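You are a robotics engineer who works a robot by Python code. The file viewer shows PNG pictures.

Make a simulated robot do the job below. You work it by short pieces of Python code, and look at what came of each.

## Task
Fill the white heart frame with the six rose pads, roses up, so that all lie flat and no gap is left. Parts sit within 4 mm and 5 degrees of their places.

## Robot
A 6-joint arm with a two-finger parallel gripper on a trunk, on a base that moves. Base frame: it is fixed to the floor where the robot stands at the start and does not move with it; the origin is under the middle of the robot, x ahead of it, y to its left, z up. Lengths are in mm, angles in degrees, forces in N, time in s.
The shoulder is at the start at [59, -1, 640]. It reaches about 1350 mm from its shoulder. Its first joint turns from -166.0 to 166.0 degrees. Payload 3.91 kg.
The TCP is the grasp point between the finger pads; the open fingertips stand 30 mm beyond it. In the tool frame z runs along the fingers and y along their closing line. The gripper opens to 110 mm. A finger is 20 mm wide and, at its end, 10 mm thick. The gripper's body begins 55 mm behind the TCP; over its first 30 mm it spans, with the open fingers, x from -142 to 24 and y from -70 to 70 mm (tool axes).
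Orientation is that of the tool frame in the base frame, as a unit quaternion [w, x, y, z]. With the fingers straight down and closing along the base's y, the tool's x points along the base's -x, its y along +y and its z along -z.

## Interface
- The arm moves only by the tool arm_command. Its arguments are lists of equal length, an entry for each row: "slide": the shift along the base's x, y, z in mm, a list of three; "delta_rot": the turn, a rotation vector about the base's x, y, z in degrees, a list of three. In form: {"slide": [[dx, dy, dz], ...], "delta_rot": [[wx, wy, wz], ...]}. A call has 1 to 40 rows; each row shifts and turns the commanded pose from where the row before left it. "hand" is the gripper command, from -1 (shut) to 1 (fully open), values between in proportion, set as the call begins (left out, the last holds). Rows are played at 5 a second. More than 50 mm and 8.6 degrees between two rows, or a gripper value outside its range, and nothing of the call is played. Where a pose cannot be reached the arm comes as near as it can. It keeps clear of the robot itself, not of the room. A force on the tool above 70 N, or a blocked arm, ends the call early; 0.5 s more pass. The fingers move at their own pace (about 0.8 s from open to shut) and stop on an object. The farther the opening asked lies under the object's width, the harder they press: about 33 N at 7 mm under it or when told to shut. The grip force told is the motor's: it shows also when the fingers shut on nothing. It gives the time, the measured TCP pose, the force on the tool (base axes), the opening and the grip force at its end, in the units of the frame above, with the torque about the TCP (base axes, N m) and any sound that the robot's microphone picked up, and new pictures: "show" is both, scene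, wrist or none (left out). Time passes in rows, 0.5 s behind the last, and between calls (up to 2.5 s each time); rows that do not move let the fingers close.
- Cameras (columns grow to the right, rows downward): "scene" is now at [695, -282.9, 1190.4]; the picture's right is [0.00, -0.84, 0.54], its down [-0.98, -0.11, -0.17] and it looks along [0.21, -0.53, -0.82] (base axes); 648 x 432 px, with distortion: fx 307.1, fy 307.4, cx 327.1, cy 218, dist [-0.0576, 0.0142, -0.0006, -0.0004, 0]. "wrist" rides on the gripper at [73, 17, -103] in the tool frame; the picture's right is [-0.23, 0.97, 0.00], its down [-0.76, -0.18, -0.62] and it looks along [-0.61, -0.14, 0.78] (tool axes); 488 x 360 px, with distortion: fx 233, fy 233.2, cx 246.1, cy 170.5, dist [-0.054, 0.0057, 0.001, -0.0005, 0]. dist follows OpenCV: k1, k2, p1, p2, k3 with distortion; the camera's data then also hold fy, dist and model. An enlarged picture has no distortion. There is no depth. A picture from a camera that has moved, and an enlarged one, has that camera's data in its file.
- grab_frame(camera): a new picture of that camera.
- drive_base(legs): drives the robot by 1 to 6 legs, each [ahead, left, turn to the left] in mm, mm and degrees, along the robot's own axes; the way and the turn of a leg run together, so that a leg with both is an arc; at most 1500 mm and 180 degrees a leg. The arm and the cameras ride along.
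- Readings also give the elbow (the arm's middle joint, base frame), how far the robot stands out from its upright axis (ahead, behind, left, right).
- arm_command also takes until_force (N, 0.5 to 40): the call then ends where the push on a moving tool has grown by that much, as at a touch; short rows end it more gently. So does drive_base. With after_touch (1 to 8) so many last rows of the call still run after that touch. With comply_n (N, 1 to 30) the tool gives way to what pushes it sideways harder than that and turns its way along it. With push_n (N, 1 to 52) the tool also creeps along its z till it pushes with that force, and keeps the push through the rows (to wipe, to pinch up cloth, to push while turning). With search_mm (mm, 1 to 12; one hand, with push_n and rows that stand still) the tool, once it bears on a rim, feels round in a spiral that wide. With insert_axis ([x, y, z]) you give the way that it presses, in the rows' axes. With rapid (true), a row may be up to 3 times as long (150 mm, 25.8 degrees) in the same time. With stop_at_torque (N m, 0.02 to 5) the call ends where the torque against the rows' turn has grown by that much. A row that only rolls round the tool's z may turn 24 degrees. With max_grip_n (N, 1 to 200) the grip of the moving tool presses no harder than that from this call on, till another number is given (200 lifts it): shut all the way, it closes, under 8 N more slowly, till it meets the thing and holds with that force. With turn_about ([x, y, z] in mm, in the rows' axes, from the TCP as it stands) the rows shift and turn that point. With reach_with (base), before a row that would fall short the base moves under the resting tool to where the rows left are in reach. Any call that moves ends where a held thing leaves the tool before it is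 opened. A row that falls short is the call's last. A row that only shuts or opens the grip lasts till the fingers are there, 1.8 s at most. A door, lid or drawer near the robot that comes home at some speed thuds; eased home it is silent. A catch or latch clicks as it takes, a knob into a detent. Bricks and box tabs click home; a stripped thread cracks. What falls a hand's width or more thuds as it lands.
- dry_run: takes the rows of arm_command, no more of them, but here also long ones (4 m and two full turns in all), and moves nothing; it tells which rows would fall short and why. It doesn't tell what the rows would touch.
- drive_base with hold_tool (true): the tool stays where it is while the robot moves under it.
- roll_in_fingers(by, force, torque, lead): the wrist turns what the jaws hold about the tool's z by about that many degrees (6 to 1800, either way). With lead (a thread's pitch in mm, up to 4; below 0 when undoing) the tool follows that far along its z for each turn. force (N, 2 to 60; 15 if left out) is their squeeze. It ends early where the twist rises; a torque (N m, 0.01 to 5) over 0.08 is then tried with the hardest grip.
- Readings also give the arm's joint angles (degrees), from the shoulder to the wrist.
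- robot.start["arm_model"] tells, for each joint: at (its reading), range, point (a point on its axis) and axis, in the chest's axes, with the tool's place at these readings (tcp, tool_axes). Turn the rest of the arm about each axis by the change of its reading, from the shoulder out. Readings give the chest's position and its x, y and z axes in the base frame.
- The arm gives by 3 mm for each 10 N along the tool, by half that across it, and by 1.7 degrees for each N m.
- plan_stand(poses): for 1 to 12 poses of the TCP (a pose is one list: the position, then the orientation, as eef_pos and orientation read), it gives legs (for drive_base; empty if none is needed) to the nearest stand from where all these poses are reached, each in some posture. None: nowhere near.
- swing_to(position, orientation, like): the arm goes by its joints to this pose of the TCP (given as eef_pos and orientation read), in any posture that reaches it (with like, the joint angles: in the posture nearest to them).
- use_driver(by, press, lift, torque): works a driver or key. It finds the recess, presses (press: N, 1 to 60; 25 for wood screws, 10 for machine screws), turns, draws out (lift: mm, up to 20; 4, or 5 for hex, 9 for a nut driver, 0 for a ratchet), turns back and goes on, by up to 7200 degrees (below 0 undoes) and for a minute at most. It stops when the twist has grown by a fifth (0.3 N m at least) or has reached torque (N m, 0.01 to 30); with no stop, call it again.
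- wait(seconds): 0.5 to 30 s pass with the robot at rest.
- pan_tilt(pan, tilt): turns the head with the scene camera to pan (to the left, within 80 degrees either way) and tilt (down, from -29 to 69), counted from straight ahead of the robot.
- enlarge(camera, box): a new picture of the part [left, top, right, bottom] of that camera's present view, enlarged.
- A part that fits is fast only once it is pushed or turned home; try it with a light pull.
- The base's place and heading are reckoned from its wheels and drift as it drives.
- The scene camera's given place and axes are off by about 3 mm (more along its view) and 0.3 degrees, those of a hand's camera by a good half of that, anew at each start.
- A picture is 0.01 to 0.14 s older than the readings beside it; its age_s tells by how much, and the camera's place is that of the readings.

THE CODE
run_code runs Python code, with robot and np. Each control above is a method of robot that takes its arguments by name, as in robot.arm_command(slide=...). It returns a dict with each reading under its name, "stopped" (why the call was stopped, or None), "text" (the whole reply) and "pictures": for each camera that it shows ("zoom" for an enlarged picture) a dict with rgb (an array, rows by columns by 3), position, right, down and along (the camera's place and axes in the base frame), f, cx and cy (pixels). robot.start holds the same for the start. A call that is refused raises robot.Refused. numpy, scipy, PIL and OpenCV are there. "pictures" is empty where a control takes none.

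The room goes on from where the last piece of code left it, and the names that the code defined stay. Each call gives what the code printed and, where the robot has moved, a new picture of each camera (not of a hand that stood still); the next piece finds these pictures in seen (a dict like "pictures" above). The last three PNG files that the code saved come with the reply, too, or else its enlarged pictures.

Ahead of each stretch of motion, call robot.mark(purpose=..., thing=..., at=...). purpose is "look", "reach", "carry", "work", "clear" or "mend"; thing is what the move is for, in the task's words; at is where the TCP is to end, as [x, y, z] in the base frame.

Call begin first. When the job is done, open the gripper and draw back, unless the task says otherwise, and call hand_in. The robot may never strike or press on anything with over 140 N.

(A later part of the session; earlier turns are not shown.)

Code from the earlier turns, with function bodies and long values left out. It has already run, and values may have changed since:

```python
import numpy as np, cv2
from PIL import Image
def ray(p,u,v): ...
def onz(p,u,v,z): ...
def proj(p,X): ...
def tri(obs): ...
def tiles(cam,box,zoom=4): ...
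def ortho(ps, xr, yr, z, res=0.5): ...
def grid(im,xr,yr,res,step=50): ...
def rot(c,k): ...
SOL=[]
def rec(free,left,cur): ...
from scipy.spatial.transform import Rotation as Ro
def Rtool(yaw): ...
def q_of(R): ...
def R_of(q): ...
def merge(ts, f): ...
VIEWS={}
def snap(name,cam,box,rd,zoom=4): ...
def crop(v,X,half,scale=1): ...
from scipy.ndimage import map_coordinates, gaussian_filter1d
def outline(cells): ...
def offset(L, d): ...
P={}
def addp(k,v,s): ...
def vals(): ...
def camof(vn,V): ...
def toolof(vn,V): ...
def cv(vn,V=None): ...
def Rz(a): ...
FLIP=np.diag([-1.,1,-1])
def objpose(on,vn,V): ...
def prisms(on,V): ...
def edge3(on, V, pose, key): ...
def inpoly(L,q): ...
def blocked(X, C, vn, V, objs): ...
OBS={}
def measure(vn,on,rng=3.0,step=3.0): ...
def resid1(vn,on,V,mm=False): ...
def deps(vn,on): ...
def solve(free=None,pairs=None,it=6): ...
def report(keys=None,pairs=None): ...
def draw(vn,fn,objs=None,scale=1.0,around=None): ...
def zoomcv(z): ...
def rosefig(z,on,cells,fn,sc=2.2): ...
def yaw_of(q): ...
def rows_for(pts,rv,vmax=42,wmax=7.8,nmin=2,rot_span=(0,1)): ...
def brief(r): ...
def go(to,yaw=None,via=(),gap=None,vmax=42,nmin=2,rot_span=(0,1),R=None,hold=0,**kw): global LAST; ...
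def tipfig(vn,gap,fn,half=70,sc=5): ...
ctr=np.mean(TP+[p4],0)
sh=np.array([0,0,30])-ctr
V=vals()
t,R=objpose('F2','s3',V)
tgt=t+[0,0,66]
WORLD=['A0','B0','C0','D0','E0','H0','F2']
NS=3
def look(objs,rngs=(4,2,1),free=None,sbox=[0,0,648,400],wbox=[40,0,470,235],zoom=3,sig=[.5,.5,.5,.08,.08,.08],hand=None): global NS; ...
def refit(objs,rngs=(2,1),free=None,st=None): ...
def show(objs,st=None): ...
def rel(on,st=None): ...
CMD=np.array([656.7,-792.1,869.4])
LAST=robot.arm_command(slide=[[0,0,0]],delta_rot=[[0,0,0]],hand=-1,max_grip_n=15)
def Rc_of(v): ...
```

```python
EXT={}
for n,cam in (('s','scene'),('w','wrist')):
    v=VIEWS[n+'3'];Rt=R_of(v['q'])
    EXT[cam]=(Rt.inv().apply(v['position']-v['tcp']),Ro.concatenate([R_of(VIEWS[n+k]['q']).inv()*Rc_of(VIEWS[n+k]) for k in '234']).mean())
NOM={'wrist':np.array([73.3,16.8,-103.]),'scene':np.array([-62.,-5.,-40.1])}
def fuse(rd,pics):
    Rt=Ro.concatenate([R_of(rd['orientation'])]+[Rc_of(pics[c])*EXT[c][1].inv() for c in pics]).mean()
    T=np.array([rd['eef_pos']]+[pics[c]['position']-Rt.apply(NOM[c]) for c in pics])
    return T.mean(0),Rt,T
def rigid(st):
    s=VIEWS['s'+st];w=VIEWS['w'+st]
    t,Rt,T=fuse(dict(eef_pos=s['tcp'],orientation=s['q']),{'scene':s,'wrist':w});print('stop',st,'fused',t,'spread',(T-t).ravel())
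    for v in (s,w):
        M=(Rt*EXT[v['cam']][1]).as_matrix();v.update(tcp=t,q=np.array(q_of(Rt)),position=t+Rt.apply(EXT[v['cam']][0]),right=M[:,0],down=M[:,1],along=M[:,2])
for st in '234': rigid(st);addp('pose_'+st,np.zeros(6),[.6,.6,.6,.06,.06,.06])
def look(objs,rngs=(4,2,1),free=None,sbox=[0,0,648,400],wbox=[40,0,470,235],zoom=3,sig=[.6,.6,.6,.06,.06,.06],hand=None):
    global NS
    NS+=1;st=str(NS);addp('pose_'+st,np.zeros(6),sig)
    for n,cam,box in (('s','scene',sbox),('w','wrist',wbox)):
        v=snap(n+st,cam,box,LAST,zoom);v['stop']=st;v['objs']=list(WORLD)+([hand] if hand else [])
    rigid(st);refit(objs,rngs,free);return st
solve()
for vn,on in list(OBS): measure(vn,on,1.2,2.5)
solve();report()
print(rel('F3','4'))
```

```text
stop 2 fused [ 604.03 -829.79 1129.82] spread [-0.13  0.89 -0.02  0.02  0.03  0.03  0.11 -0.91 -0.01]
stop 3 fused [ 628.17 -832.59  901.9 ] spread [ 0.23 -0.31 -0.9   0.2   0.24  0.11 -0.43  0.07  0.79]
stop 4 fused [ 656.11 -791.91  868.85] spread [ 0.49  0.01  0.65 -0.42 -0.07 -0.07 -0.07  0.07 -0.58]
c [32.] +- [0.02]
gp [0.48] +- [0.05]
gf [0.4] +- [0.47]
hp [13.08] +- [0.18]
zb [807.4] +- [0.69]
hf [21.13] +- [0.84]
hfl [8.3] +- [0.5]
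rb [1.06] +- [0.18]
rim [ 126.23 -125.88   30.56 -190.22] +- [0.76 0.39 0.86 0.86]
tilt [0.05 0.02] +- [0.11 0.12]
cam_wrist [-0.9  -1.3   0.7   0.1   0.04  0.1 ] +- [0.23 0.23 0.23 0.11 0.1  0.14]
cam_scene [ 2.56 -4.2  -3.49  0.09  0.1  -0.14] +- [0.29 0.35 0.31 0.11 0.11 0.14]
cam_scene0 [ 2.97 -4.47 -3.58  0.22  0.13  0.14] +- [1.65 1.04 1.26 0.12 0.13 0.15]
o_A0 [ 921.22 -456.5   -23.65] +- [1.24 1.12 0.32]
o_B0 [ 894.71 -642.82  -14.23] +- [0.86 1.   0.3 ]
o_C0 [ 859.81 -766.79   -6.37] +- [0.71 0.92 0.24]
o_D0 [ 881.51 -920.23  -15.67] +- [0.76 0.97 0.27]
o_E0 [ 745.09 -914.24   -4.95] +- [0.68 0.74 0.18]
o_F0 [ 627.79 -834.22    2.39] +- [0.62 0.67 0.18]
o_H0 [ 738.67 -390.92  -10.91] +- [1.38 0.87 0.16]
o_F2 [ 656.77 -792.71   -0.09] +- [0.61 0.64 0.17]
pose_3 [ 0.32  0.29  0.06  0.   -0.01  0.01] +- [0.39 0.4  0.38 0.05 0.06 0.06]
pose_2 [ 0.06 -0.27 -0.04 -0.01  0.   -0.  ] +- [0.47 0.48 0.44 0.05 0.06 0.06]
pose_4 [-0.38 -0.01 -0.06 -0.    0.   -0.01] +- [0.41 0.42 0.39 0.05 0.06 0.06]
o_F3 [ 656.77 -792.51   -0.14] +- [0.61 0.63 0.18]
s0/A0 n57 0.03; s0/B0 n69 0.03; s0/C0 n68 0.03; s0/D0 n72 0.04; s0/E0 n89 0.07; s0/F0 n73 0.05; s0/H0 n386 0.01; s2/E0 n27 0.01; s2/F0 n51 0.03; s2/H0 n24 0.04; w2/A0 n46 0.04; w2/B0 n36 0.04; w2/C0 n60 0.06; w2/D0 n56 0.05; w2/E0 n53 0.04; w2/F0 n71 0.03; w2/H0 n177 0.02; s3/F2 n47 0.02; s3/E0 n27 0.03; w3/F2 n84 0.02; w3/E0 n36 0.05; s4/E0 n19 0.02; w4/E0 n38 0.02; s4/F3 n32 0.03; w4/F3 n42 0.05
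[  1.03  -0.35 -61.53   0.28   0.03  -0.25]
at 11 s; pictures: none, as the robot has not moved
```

```python
SOLU={n:(SOL[0][n][0]*90,SOL[0][n][1]) for n in SOL[0]}
def place_pose(n,V=None):
    V=V or vals();t,R=objpose('H0','s0',V);a,c=SOLU[n]
    return t+R@np.array([c[0]*32,c[1]*32,V['hfl'][0]]),V['o_H0'][2]+a
CMDR=Rtool(0.1)
def send(sl,dr,gap=None,**kw):
    global LAST,CMD,CMDR
    if gap is not None: kw['hand']=gap/55-1
    sl=np.array(sl,float);dr=np.array(dr,float)
    LAST=robot.arm_command(slide=sl.tolist(),delta_rot=dr.tolist(),**kw)
    CMD=CMD+sl.sum(0)
    for d in dr: CMDR=Ro.from_rotvec(np.radians(d))*CMDR
    if LAST['stopped']: CMD=np.array(LAST['eef_pos']);CMDR=R_of(LAST['orientation'])
    print(len(sl),'rows; aim',CMD,'%.2f'%yaw_of(q_of(CMDR)));brief(LAST);return LAST
def go(to,yaw=None,via=(),vmax=42,nmin=2,rot_span=(0,1),hold=0,turn=None,**kw):
    rv=np.zeros(3) if yaw is None else np.degrees((Rtool(yaw)*CMDR.inv()).as_rotvec())
    if turn is not None: rv=np.array([0,0,turn])
    sl,dr=rows_for([CMD,*via,to],rv,vmax=vmax,nmin=nmin,rot_span=rot_span)
    return send(np.r_[sl,np.zeros((hold,3))],np.r_[dr,np.zeros((hold,3))],**kw)
def wrap(a): return (a+180)%360-180
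def tcp_for(n,h):
    p,yw=place_pose(n);ty=wrap(yw-h[5]);return p-Rz(ty)@h[:3],ty
h=rel('F3','4');addp('o_Fh',h,[3,3,3,3,3,3]);WORLD.remove('F2')
p,ty=tcp_for('F',h);print(p,ty)
robot.mark(purpose='carry',thing='T-shaped rose pad',at=p.tolist())
hov=p+[0,0,21]
r=go(hov,yaw=ty,via=[CMD+[0,0,50],[CMD[0]+12,CMD[1]+60,930],[hov[0]-10,hov[1]-50,925]],rot_span=(0.15,0.9),hold=2)
```

```text
[ 731.67 -421.82  877.4 ] -10.652163334997908
17 rows; aim [ 731.67 -421.82  898.4 ] -10.65
t 15.1 pos [731.3, -422.5, 898.8] yaw -10.91 lean [0.01 0.11] F [-0.3, -0.5, -0.5] T [-0.02, -0.05, -0.01] gap 26.5 grip 12.8 stopped None
   mean force: [0.24, 0.03, -0.27] | joint angles: [-15.8, 4.7, 0.0, 101.9, -0.4, 72.4, 26.4] | joints allow a turn about the tool's z of: [140.0, -190.0] | robot x, y, heading: [40.1, -587.3, -0.6] | head pan, tilt: [-3.5, 29.9]
at 15 s; pictures: scene, wrist
```

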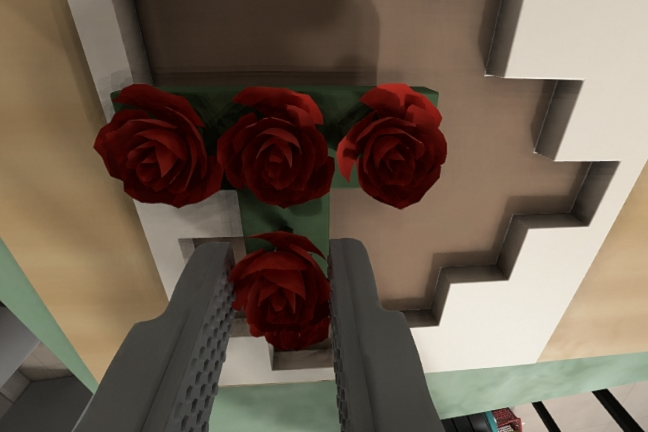

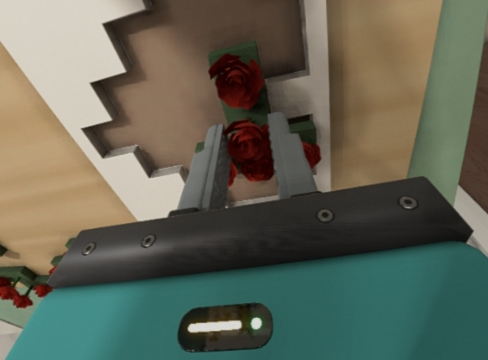

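```python
st=look(['H0','Fh'],rngs=(4,2,1),free=['o_H0','o_Fh'],hand='Fh',wbox=[0,0,420,235])
solve();refit(['H0','Fh'],rngs=(1,),free=['o_H0','o_Fh']);solve()
report(keys=['zb','gf','gp','hf','rim','rb','tilt','cam_wrist','cam_scene','o_H0','o_Fh','pose_'+st],pairs=[(n+st,o) for n in 'sw' for o in ('H0','Fh')])
def err(n,st=None,on=None):
    V=vals();st=st or str(NS);p,R=objpose(on or n+'h','s'+st,V);q,yw=place_pose(n,V);_,RH=objpose('H0','s'+st,V);M=(RH@Rz(SOLU[n][0])).T@R;M2=RH.T@R
    e=np.r_[q-p,-np.degrees(np.arctan2(M[1,0],M[0,0]))];print(n,'to go (base xyz, yaw)',e,'in frame axes',RH.T@(q-p),'pad lean',np.degrees(M2[:2,2]));return e
e=err('F');show(['H0','Fh'])
```

```text
stop 5 fused [ 730.97 -422.29  897.87] spread [ 0.33 -0.21  0.93 -0.16  0.03 -0.28 -0.17  0.17 -0.66]
pose_5 [ 0.76 -0.01  0.09 -0.06  0.01 -0.01] +- [0.13 0.16 0.12 0.05 0.05 0.05]
o_H0 [ 738.64 -390.92  -10.9 ] +- [0.1  0.07 0.04]
o_Fh [  0.41  -0.38 -61.27  -0.62   0.08  -0.42] +- [0.11 0.06 0.27 0.35 0.53 0.09]
s5/H0 n182 0.08; s5/Fh n29 0.10; w5/H0 n167 0.16; w5/Fh n33 0.10
pose_5 [ 0.11 -0.24  0.   -0.02  0.01  0.  ] +- [0.12 0.16 0.12 0.05 0.05 0.05]
o_H0 [ 738.14 -391.03  -10.83] +- [0.1  0.07 0.04]
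o_Fh [  0.45  -0.42 -61.3   -0.43   0.18  -0.39] +- [0.1  0.06 0.26 0.35 0.5  0.08]
s5/H0 n182 0.04; s5/Fh n29 0.04; w5/H0 n167 0.05; w5/Fh n33 0.07
zb [807.43] +- [0.51]
gf [0.44] +- [0.1]
gp [0.51] +- [0.04]
hf [21.27] +- [0.37]
rim [ 126.04 -125.82   30.1  -189.93] +- [0.31 0.25 0.32 0.37]
rb [1.01] +- [0.17]
tilt [ 0.07 -0.02] +- [0.08 0.1 ]
cam_wrist [-0.87 -1.3   0.7   0.14  0.03  0.04] +- [0.23 0.23 0.23 0.08 0.1  0.09]
cam_scene [ 2.38 -4.16 -3.49  0.12  0.12 -0.23] +- [0.28 0.28 0.3  0.09 0.1  0.09]
o_H0 [ 738.14 -391.03  -10.83] +- [0.69 0.61 0.09]
o_Fh [  0.45  -0.42 -61.3   -0.43   0.18  -0.39] +- [0.36 0.32 0.42 0.37 0.53 0.12]
pose_5 [ 0.11 -0.24  0.   -0.02  0.01  0.  ] +- [0.53 0.46 0.49 0.05 0.05 0.05]
s5/H0 n182 0.04; s5/Fh n29 0.04; w5/H0 n167 0.05; w5/Fh n33 0.07
F to go (base xyz, yaw) [  0.81   0.65 -20.63   0.51] in frame axes [  0.67   0.77 -20.63] pad lean [0.29 0.6 ]
at 15 s; pictures: a.png, b.png
```

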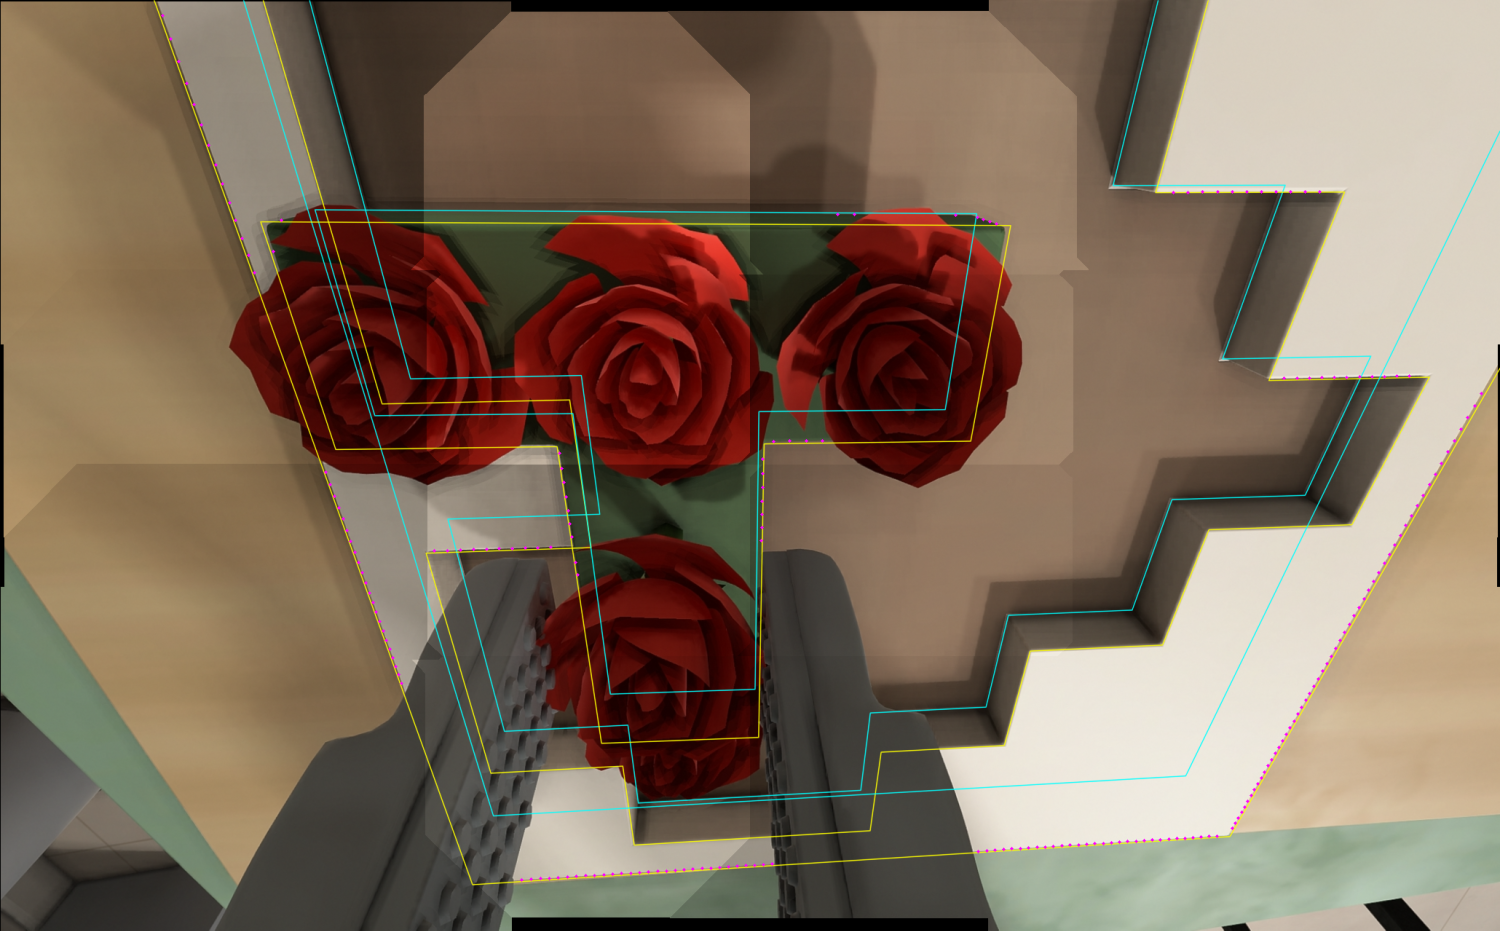

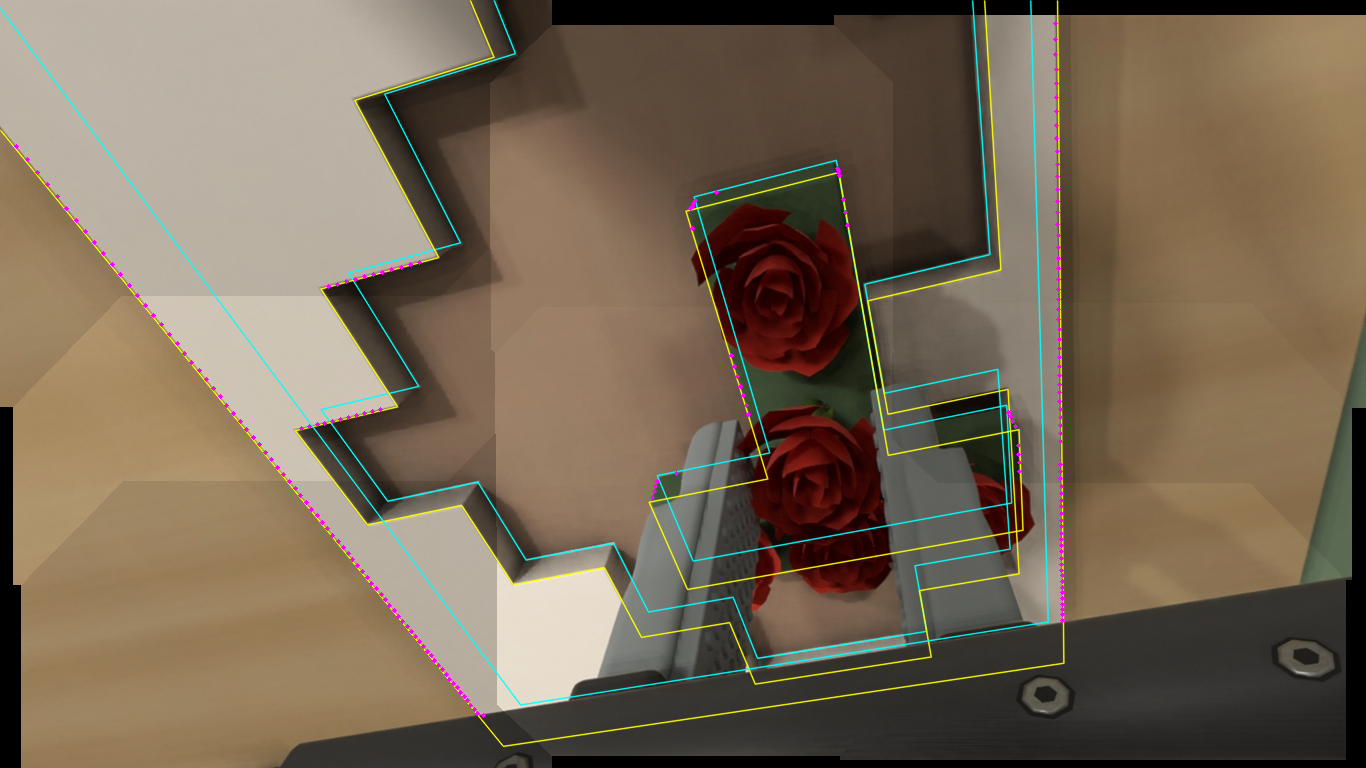

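```python
def lower(e,extra=1.0,uf=4):
    d=-e[2]+extra;z=np.diff(np.r_[0,np.array([0.1,0.27,0.48,0.68,0.84,0.94,1.0])*d]);n=len(z)
    sl=np.zeros((n,3));sl[:,2]=-z;sl[0,:2]=e[:2]*0.7;sl[1,:2]=e[:2]*0.3
    dr=np.zeros((n,3));dr[0,2]=e[3]*0.7;dr[1,2]=e[3]*0.3
    return send(sl,dr,until_force=uf)
r=lower(e)
```

```text
7 rows; aim [ 732.48 -421.16  876.76] -10.14
t 16.8 pos [732.6, -422.2, 877.2] yaw -10.44 lean [-0.2   0.36] F [1.3, -0.1, -0.1] T [0.02, -0.06, 0.01] gap 26.5 grip 12.8 stopped None
   joint angles: [-15.9, 5.2, 0.0, 103.5, -0.7, 69.9, 26.2] | joints allow a turn about the tool's z of: [140.0, -190.0] | robot x, y, heading: [40.1, -587.3, -0.6] | head pan, tilt: [-3.5, 29.9]
at 17 s; pictures: scene, wrist
```

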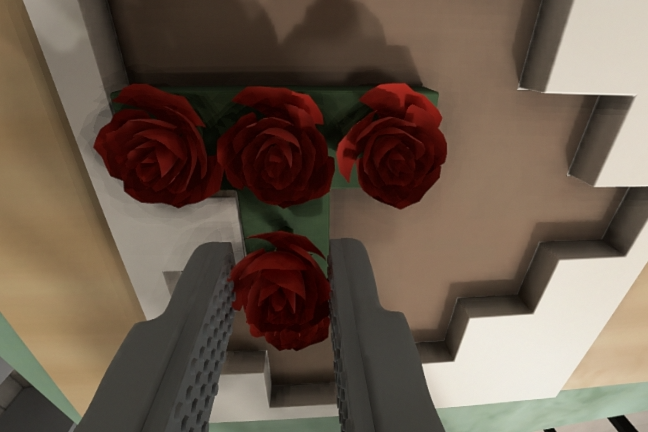

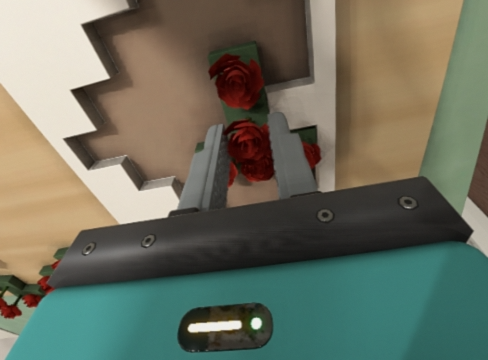

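```python
def measure(vn,on,rng=3.0,step=3.0):
    V=vals();v=cv(vn,V);C=v['position'];pose=objpose(on,vn,V);t0,R0=pose;Cl=(C-t0)@R0
    if 'flt' not in VIEWS[vn]: VIEWS[vn]['flt']=cv2.GaussianBlur(v['rgb'].astype(np.float32),(0,0),0.8)
    im=VIEWS[vn]['flt'];H,W=im.shape[:2];res=[]
    for pi,(L,z0,z1) in enumerate(prisms(on,V)):
        T=np.roll(L,-1,0)-L;T/=np.linalg.norm(T,axis=1)[:,None];N=np.stack([T[:,1],-T[:,0]],1)
        dv=((Cl[:2]-L)*N).sum(1);vis=dv>0
        for i in range(len(L)):
            keys=[]
            if on[0]=='H':
                if not vis[i]: keys.append(('t',np.r_[N[i],1.]))
            else:
                keys.append(('b',np.r_[N[i],-1.]) if vis[i] else ('t',np.r_[N[i],1.]))
                if vis[i]!=vis[i-1] and T[i-1][0]*T[i][1]-T[i-1][1]*T[i][0]>0: keys.append(('v',np.r_[N[i]+N[i-1],0]))
            for kind,outv in keys:
                key=(pi,i,kind);A,B,r=edge3(on,V,pose,key);ln=np.linalg.norm(B-A);tt=(B-A)/ln
                s=np.arange(1.5,ln-1.4,step if on[0]=='H' else step*0.6)
                if not len(s): continue
                X=A+s[:,None]*tt;d=X-C
                n=np.cross(d[0],tt);n/=np.linalg.norm(n);sg=1 if n@(R0@outv)>0 else -1;n*=sg
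                X=X[d@v['along']>25]
                if not len(X): continue
                X=X+n*r;ok=~blocked(X+n*0.5,C,vn,V,VIEWS[vn]['objs'])
                uv=proj(v,X);te=proj(v,X+tt)-uv;te/=np.linalg.norm(te,axis=1)[:,None]
                ne=proj(v,X+n)-uv;nn=np.stack([-te[:,1],te[:,0]],1);sc=(ne*nn).sum(1);nn*=np.sign(sc)[:,None];sc=np.abs(sc)
                pts=[]
                for j in np.where(ok)[0]:
                    m=int(rng*sc[j])+7;k=np.arange(-m,m+1);q=uv[j]+k[:,None]*nn[j]
                    if q.min()<5 or q[:,0].max()>W-6 or q[:,1].max()>H-6: continue
                    pr=np.mean([np.stack([map_coordinates(im[...,ch],[(q+o*te[j])[:,1],(q+o*te[j])[:,0]],order=1) for ch in range(3)],1) for o in (-2,-1,0,1,2)],0)
                    Rr,G,Bl=pr.T
                    sig=-Bl if on[0]=='H' else Rr-0.68*G
                    g=np.gradient(sig);th=2.5 if on[0]=='H' else 1.3;cand=[a for a in range(6,len(k)-6) if g[a]>=g[a-1] and g[a]>g[a+1] and g[a]>th]
                    best=None
                    for a in cand:
                        i_,o_=pr[a-4],pr[a+4]
                        if o_.sum()<40 or i_.sum()<15: continue
                        if on[0]=='H': good=i_[2]>80 and i_[2]>0.74*i_[0] and i_[0]>i_[1]+2 and i_[0]>i_[2]+7 and o_[2]<0.8*i_[2] and o_[0]<1.7*o_[1]
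                        else: good=i_[1]>1.08*i_[0] and i_[1]>1.1*i_[2] and i_[1]<150 and o_[0]<1.6*o_[1] and o_[0]>1.02*o_[1] and sig[a+4]>sig[a-4]+7 and o_[2]>0.42*o_[0] and pr[min(a+7,len(k)-1)][0]<1.7*pr[min(a+7,len(k)-1)][1]
                        if good and (best is None or g[a]>g[best]): best=a
                    if best is None: continue
                    a=best;den=g[a-1]-2*g[a]+g[a+1];off=0.5*(g[a-1]-g[a+1])/den if den<0 else 0
                    pts.append(uv[j]+(k[a]+off)*nn[j])
                if pts:
                    pts=np.array(pts);dd=np.stack([(pts[:,0]-v['cx'])/v['f'],(pts[:,1]-v['cy'])/v['f'],np.ones(len(pts))],1)
                    res.append((key,sg,pts,dd))
    OBS[(vn,on)]=res;return sum(len(x[2]) for x in res)
refit(['H0','Fh'],rngs=(1,),free=['o_Fh'],st='5')
addp('o_Fh2',P['o_Fh'][0],[.5,.5,1,1,1,1])
st=look(['H0','Fh2'],rngs=(2,1,1),free=['o_Fh2'],hand='Fh2',wbox=[0,0,420,235])
e=err('F',on='Fh2');show(['H0','Fh2'])
```

```text
pose_5 [ 0.13 -0.25  0.02 -0.02  0.01 -0.  ] +- [0.1  0.14 0.11 0.05 0.05 0.04]
o_Fh [  0.43  -0.41 -61.23  -0.51   0.34  -0.33] +- [0.07 0.05 0.22 0.23 0.39 0.07]
s5/H0 n188 0.04; s5/Fh n96 0.07; w5/H0 n171 0.06; w5/Fh n87 0.10
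stop 6 fused [ 732.06 -422.05  877.2 ] spread [ 0.54 -0.15  0.   -0.04  0.87 -0.23 -0.49 -0.72  0.22]
pose_6 [ 0.41  0.56 -0.04  0.05 -0.03  0.02] +- [0.08 0.1  0.09 0.04 0.04 0.04]
o_Fh2 [  0.4   -0.33 -61.15  -0.5    0.48  -0.35] +- [0.06 0.05 0.21 0.22 0.36 0.07]
s6/H0 n114 0.01; s6/Fh2 n79 0.05; w6/H0 n156 0.06; w6/Fh2 n87 0.10
F to go (base xyz, yaw) [-0.98 -0.39 -0.08 -0.02] in frame axes [-0.89 -0.57 -0.08] pad lean [0.18 0.7 ]
at 17 s; pictures: a.png, b.png
```

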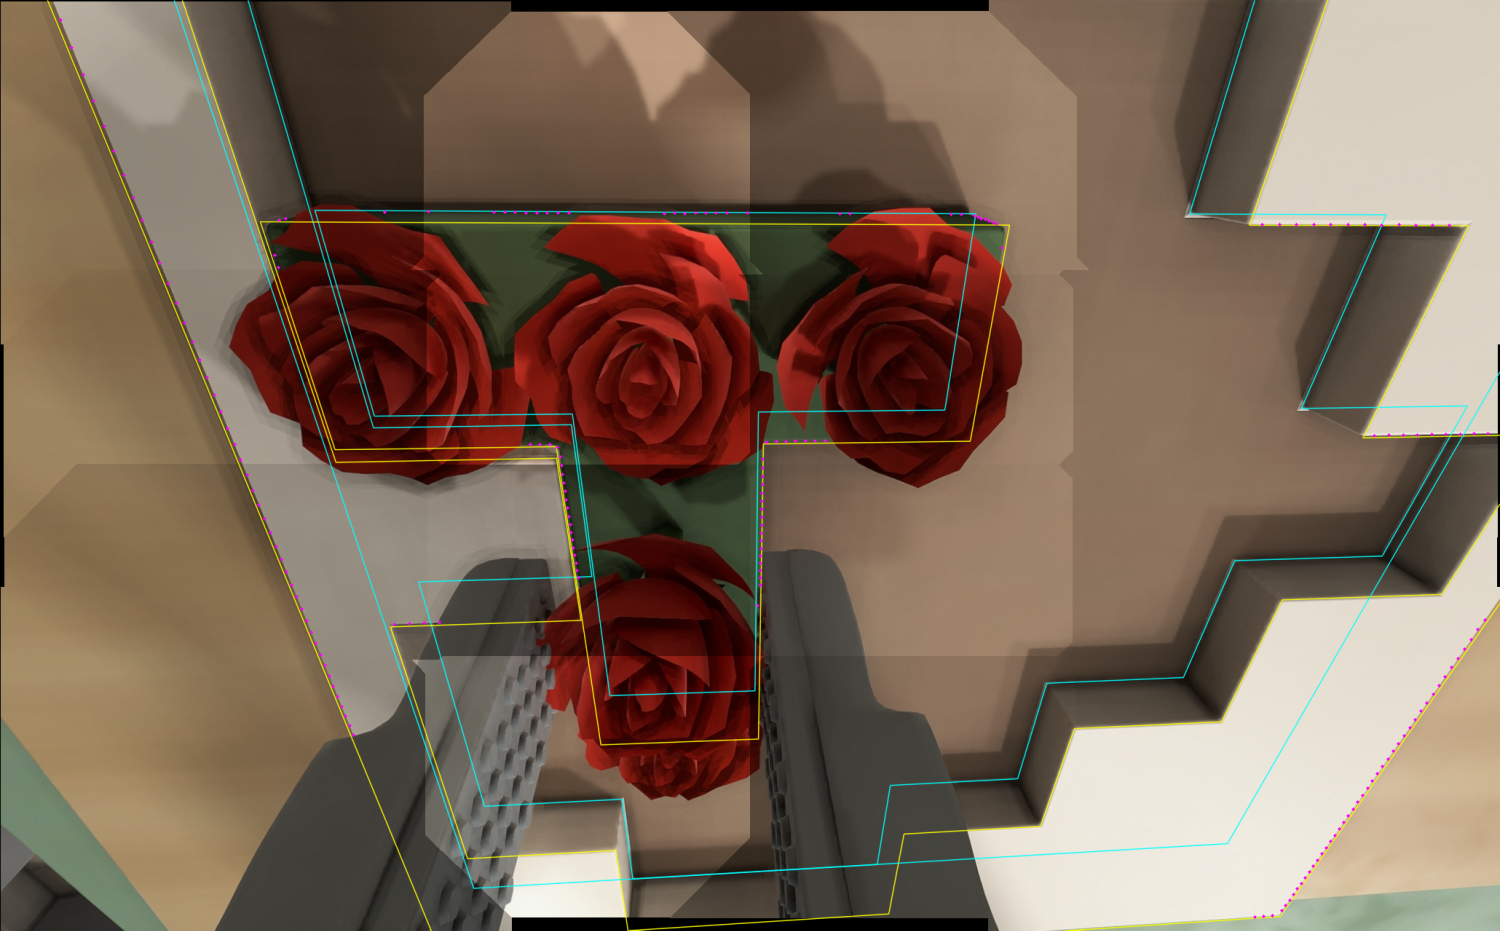

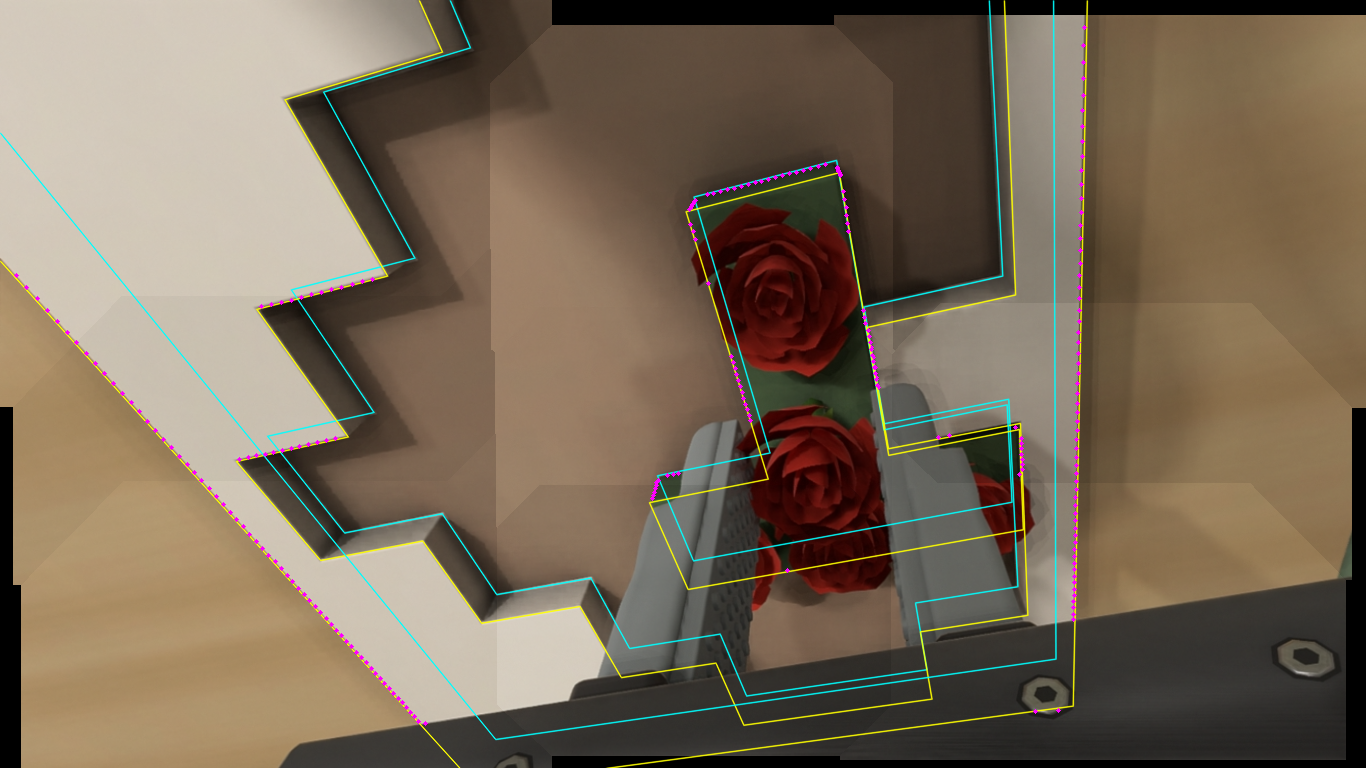

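```python
r=send([[e[0],e[1],-0.3],[0,0,0]],[[0,0,0],[0,0,0]])
st=look(['H0','Fh2'],rngs=(2,1),free=['o_Fh2'],hand='Fh2',wbox=[0,0,420,235])
e=err('F',on='Fh2');show(['H0','Fh2'])
```

```text
2 rows; aim [ 731.51 -421.55  876.46] -10.14
t 17.3 pos [732.2, -422.5, 877.0] yaw -10.33 lean [-0.23  0.02] F [1.9, 0.9, 2.4] T [0.13, -0.06, -0.07] gap 26.5 grip 13.0 stopped None
   joint angles: [-15.8, 5.1, 0.0, 103.6, -0.5, 69.8, 26.0] | joints allow a turn about the tool's z of: [140.0, -190.0] | robot x, y, heading: [40.1, -587.3, -0.6] | head pan, tilt: [-3.5, 29.9]
stop 7 fused [ 731.56 -421.59  876.91] spread [ 0.64 -0.91  0.09  0.06  0.02 -0.09 -0.7   0.89  0.01]
pose_7 [ 0.49  0.01  0.04 -0.02  0.01 -0.02] +- [0.09 0.13 0.09 0.05 0.05 0.04]
o_Fh2 [  0.38  -0.34 -61.18  -0.51   0.47  -0.36] +- [0.04 0.03 0.15 0.16 0.26 0.05]
s7/H0 n110 0.03; s7/Fh2 n82 0.04; w7/H0 n152 0.04; w7/Fh2 n87 0.07
F to go (base xyz, yaw) [-0.53 -0.49  0.16 -0.04] in frame axes [-0.43 -0.58  0.16] pad lean [0.21 0.52]
at 17 s; pictures: scene, wrist, a.png, b.png
```

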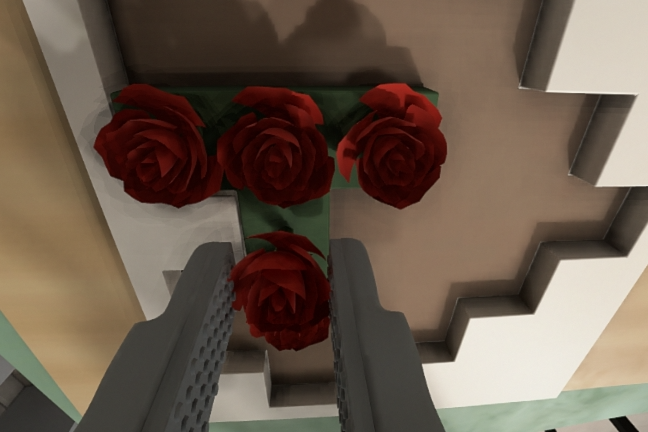

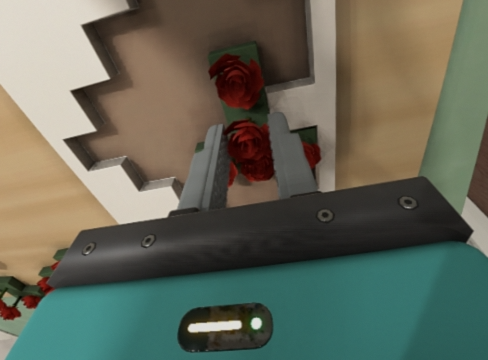

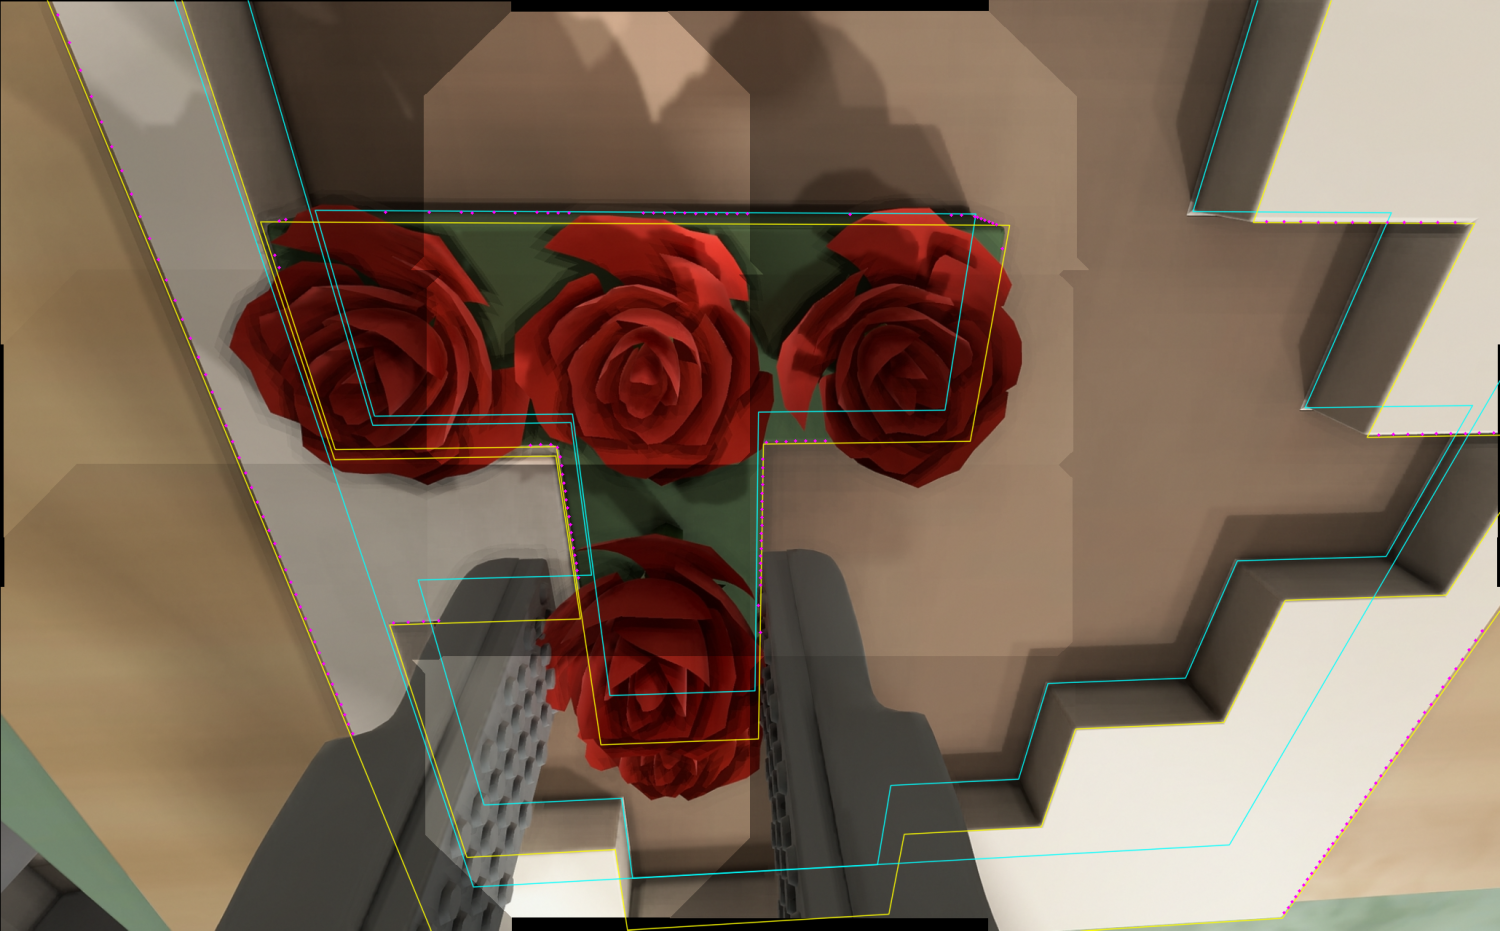

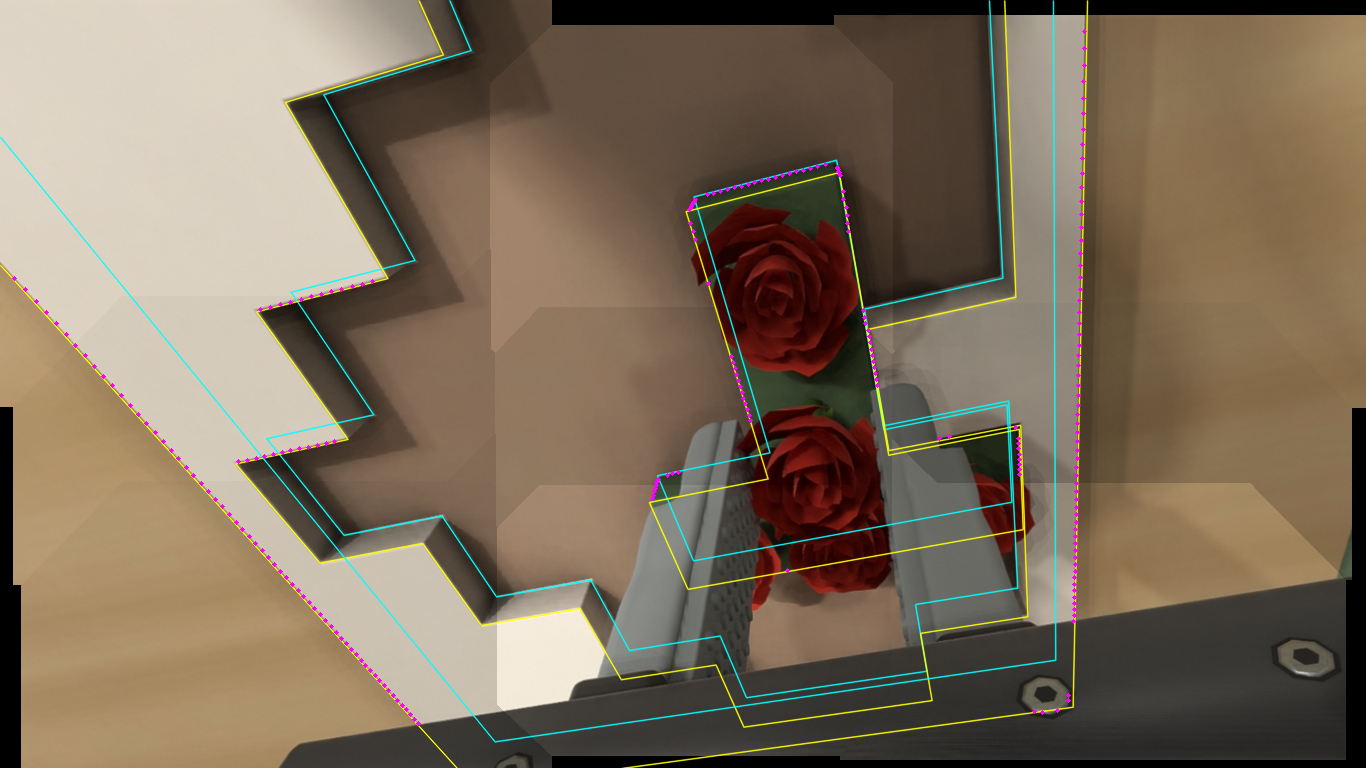

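```python
r=send([[0,-0.15,0.6],[0,0,0]],[[0,0,0],[0,0,0]])
st=look(['H0','Fh2'],rngs=(2,1),free=['o_Fh2'],hand='Fh2',wbox=[0,0,420,235])
e=err('F',on='Fh2');Image.fromarray(cv2.resize(VIEWS['s'+st]['rgb'],None,fx=.3,fy=.3,interpolation=cv2.INTER_AREA)).save('a.png')
```

```text
2 rows; aim [ 731.51 -421.7   877.06] -10.14
t 17.9 pos [731.5, -420.5, 877.5] yaw -10.33 lean [-0.22  0.13] F [0.7, 0.9, 0.8] T [0.07, -0.04, 0.01] gap 26.5 grip 13.0 stopped None
   joint angles: [-15.8, 5.1, 0.0, 103.6, -0.6, 69.8, 26.0] | joints allow a turn about the tool's z of: [140.0, -190.0] | robot x, y, heading: [40.1, -587.3, -0.6] | head pan, tilt: [-3.5, 29.9]
stop 8 fused [ 731.38 -421.34  877.19] spread [ 0.12  0.84  0.31 -0.25 -0.54 -0.34  0.13 -0.29  0.03]
pose_8 [ 0.07 -0.62 -0.11  0.   -0.01 -0.02] +- [0.08 0.13 0.09 0.04 0.04 0.03]
o_Fh2 [  0.37  -0.35 -61.19  -0.51   0.47  -0.36] +- [0.04 0.03 0.13 0.13 0.22 0.04]
s8/H0 n114 0.03; s8/Fh2 n81 0.06; w8/H0 n153 0.03; w8/Fh2 n82 0.07
F to go (base xyz, yaw) [ 0.04  0.01  0.04 -0.05] in frame axes [0.04 0.01 0.04] pad lean [0.15 0.62]
at 18 s; pictures: scene, wrist, a.png
```

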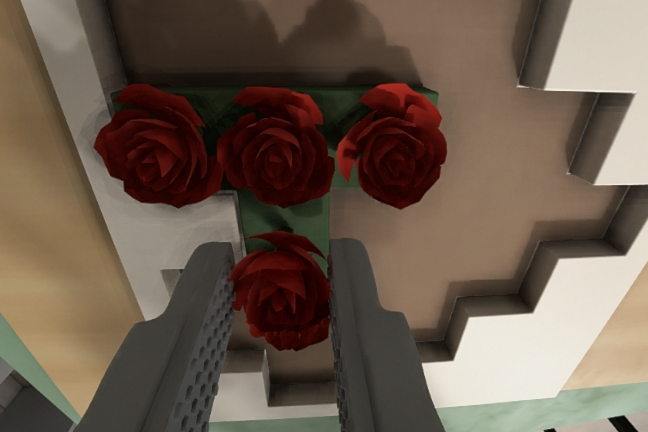

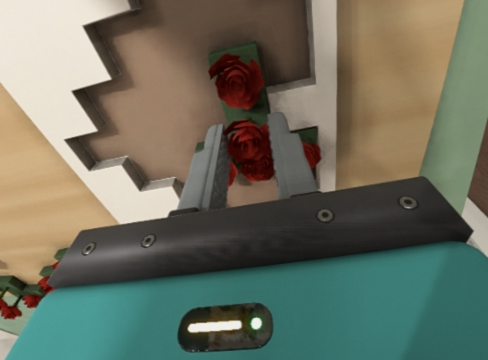

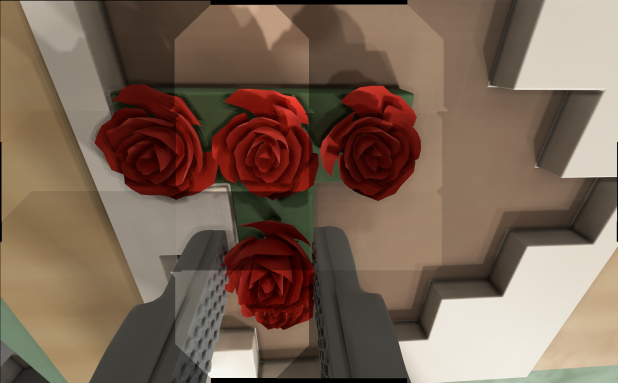

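```python
def release(n,name,gap=44):
    robot.mark(purpose='clear',thing=name,at=(CMD+[0,0,40]).tolist())
    send([[0,0,0]],[[0,0,0]],gap=gap)
    p,yw=place_pose(n);addp('o_'+n+'1',[p[0],p[1],yw],[3,3,3]);WORLD.append(n+'1')
    st=look(['H0']+[o for o in WORLD if o[1]=='1'],rngs=(2,1),free=['o_'+n+'1'],wbox=[0,0,420,235]);return err(n,on=n+'1')
e=release('F','T-shaped rose pad')
V=vals();t,R=objpose('E0','s0',V);hov=t+[0,0,96]
robot.mark(purpose='reach',thing='W-shaped rose pad',at=(t+[0,0,65.5]).tolist())
r=go(hov,yaw=V['o_E0'][2],via=[CMD+[0,0,50],[CMD[0],CMD[1]-60,930],[hov[0],hov[1]+60,925]],rot_span=(0.2,0.9),hold=1)
st=look(['E0']);print(rel('E0'));show(['E0','D0','C0'])
```

```text
1 rows; aim [ 731.51 -421.7   877.06] -10.14
t 18.5 pos [731.5, -421.4, 876.9] yaw -10.33 lean [-0.21  0.25] F [0.8, 0.4, 0.8] T [0.03, 0.0, 0.0] gap 43.9 grip 0.1 stopped None
   mean force: [0.27, 0.25, 0.37] | joint angles: [-15.8, 5.1, 0.0, 103.7, -0.6, 69.9, 26.0] | joints allow a turn about the tool's z of: [140.0, -190.0] | robot x, y, heading: [40.0, -587.3, -0.6] | head pan, tilt: [-3.5, 29.9]
stop 9 fused [ 730.93 -422.48  876.96] spread [ 0.57  1.08 -0.06  0.07  0.01 -0.06 -0.64 -1.09  0.12]
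pose_9 [ 0.38 -0.2   0.2   0.04 -0.04 -0.01] +- [0.08 0.12 0.07 0.04 0.04 0.04]
o_F1 [ 732.06 -422.79  -10.97] +- [0.08 0.11 0.1 ]
s9/H0 n111 0.02; s9/F1 n83 0.08; w9/H0 n142 0.06; w9/F1 n63 0.05
F to go (base xyz, yaw) [0.06 0.32 0.   0.14] in frame axes [0.   0.32 0.  ] pad lean [0. 0.]
20 rows; aim [ 745.29 -914.18  903.07] -4.85
t 23.4 pos [747.0, -913.7, 902.9] yaw -4.81 lean [0.   0.11] F [0.0, -0.1, 0.4] T [-0.02, 0.01, 0.01] gap 43.9 grip 0.1 stopped None
   joint angles: [26.9, 11.2, 0.0, 93.2, 0.5, 74.3, -22.7] | joints allow a turn about the tool's z of: [190.0, -150.0] | robot x, y, heading: [40.1, -587.3, -0.6] | head pan, tilt: [-3.5, 29.9]
stop 10 fused [ 746.31 -913.78  902.74] spread [ 0.69  0.08  0.16 -0.15 -0.23 -0.67 -0.53  0.15  0.5 ]
pose_10 [-0.14 -0.21 -0.78 -0.   -0.    0.04] +- [0.11 0.1  0.12 0.06 0.06 0.04]
s10/E0 n62 0.04; w10/E0 n110 0.05
[ -0.92  -0.23 -94.88   0.09   0.02  -0.07]
at 23 s; pictures: scene, wrist, a.png, b.png
```

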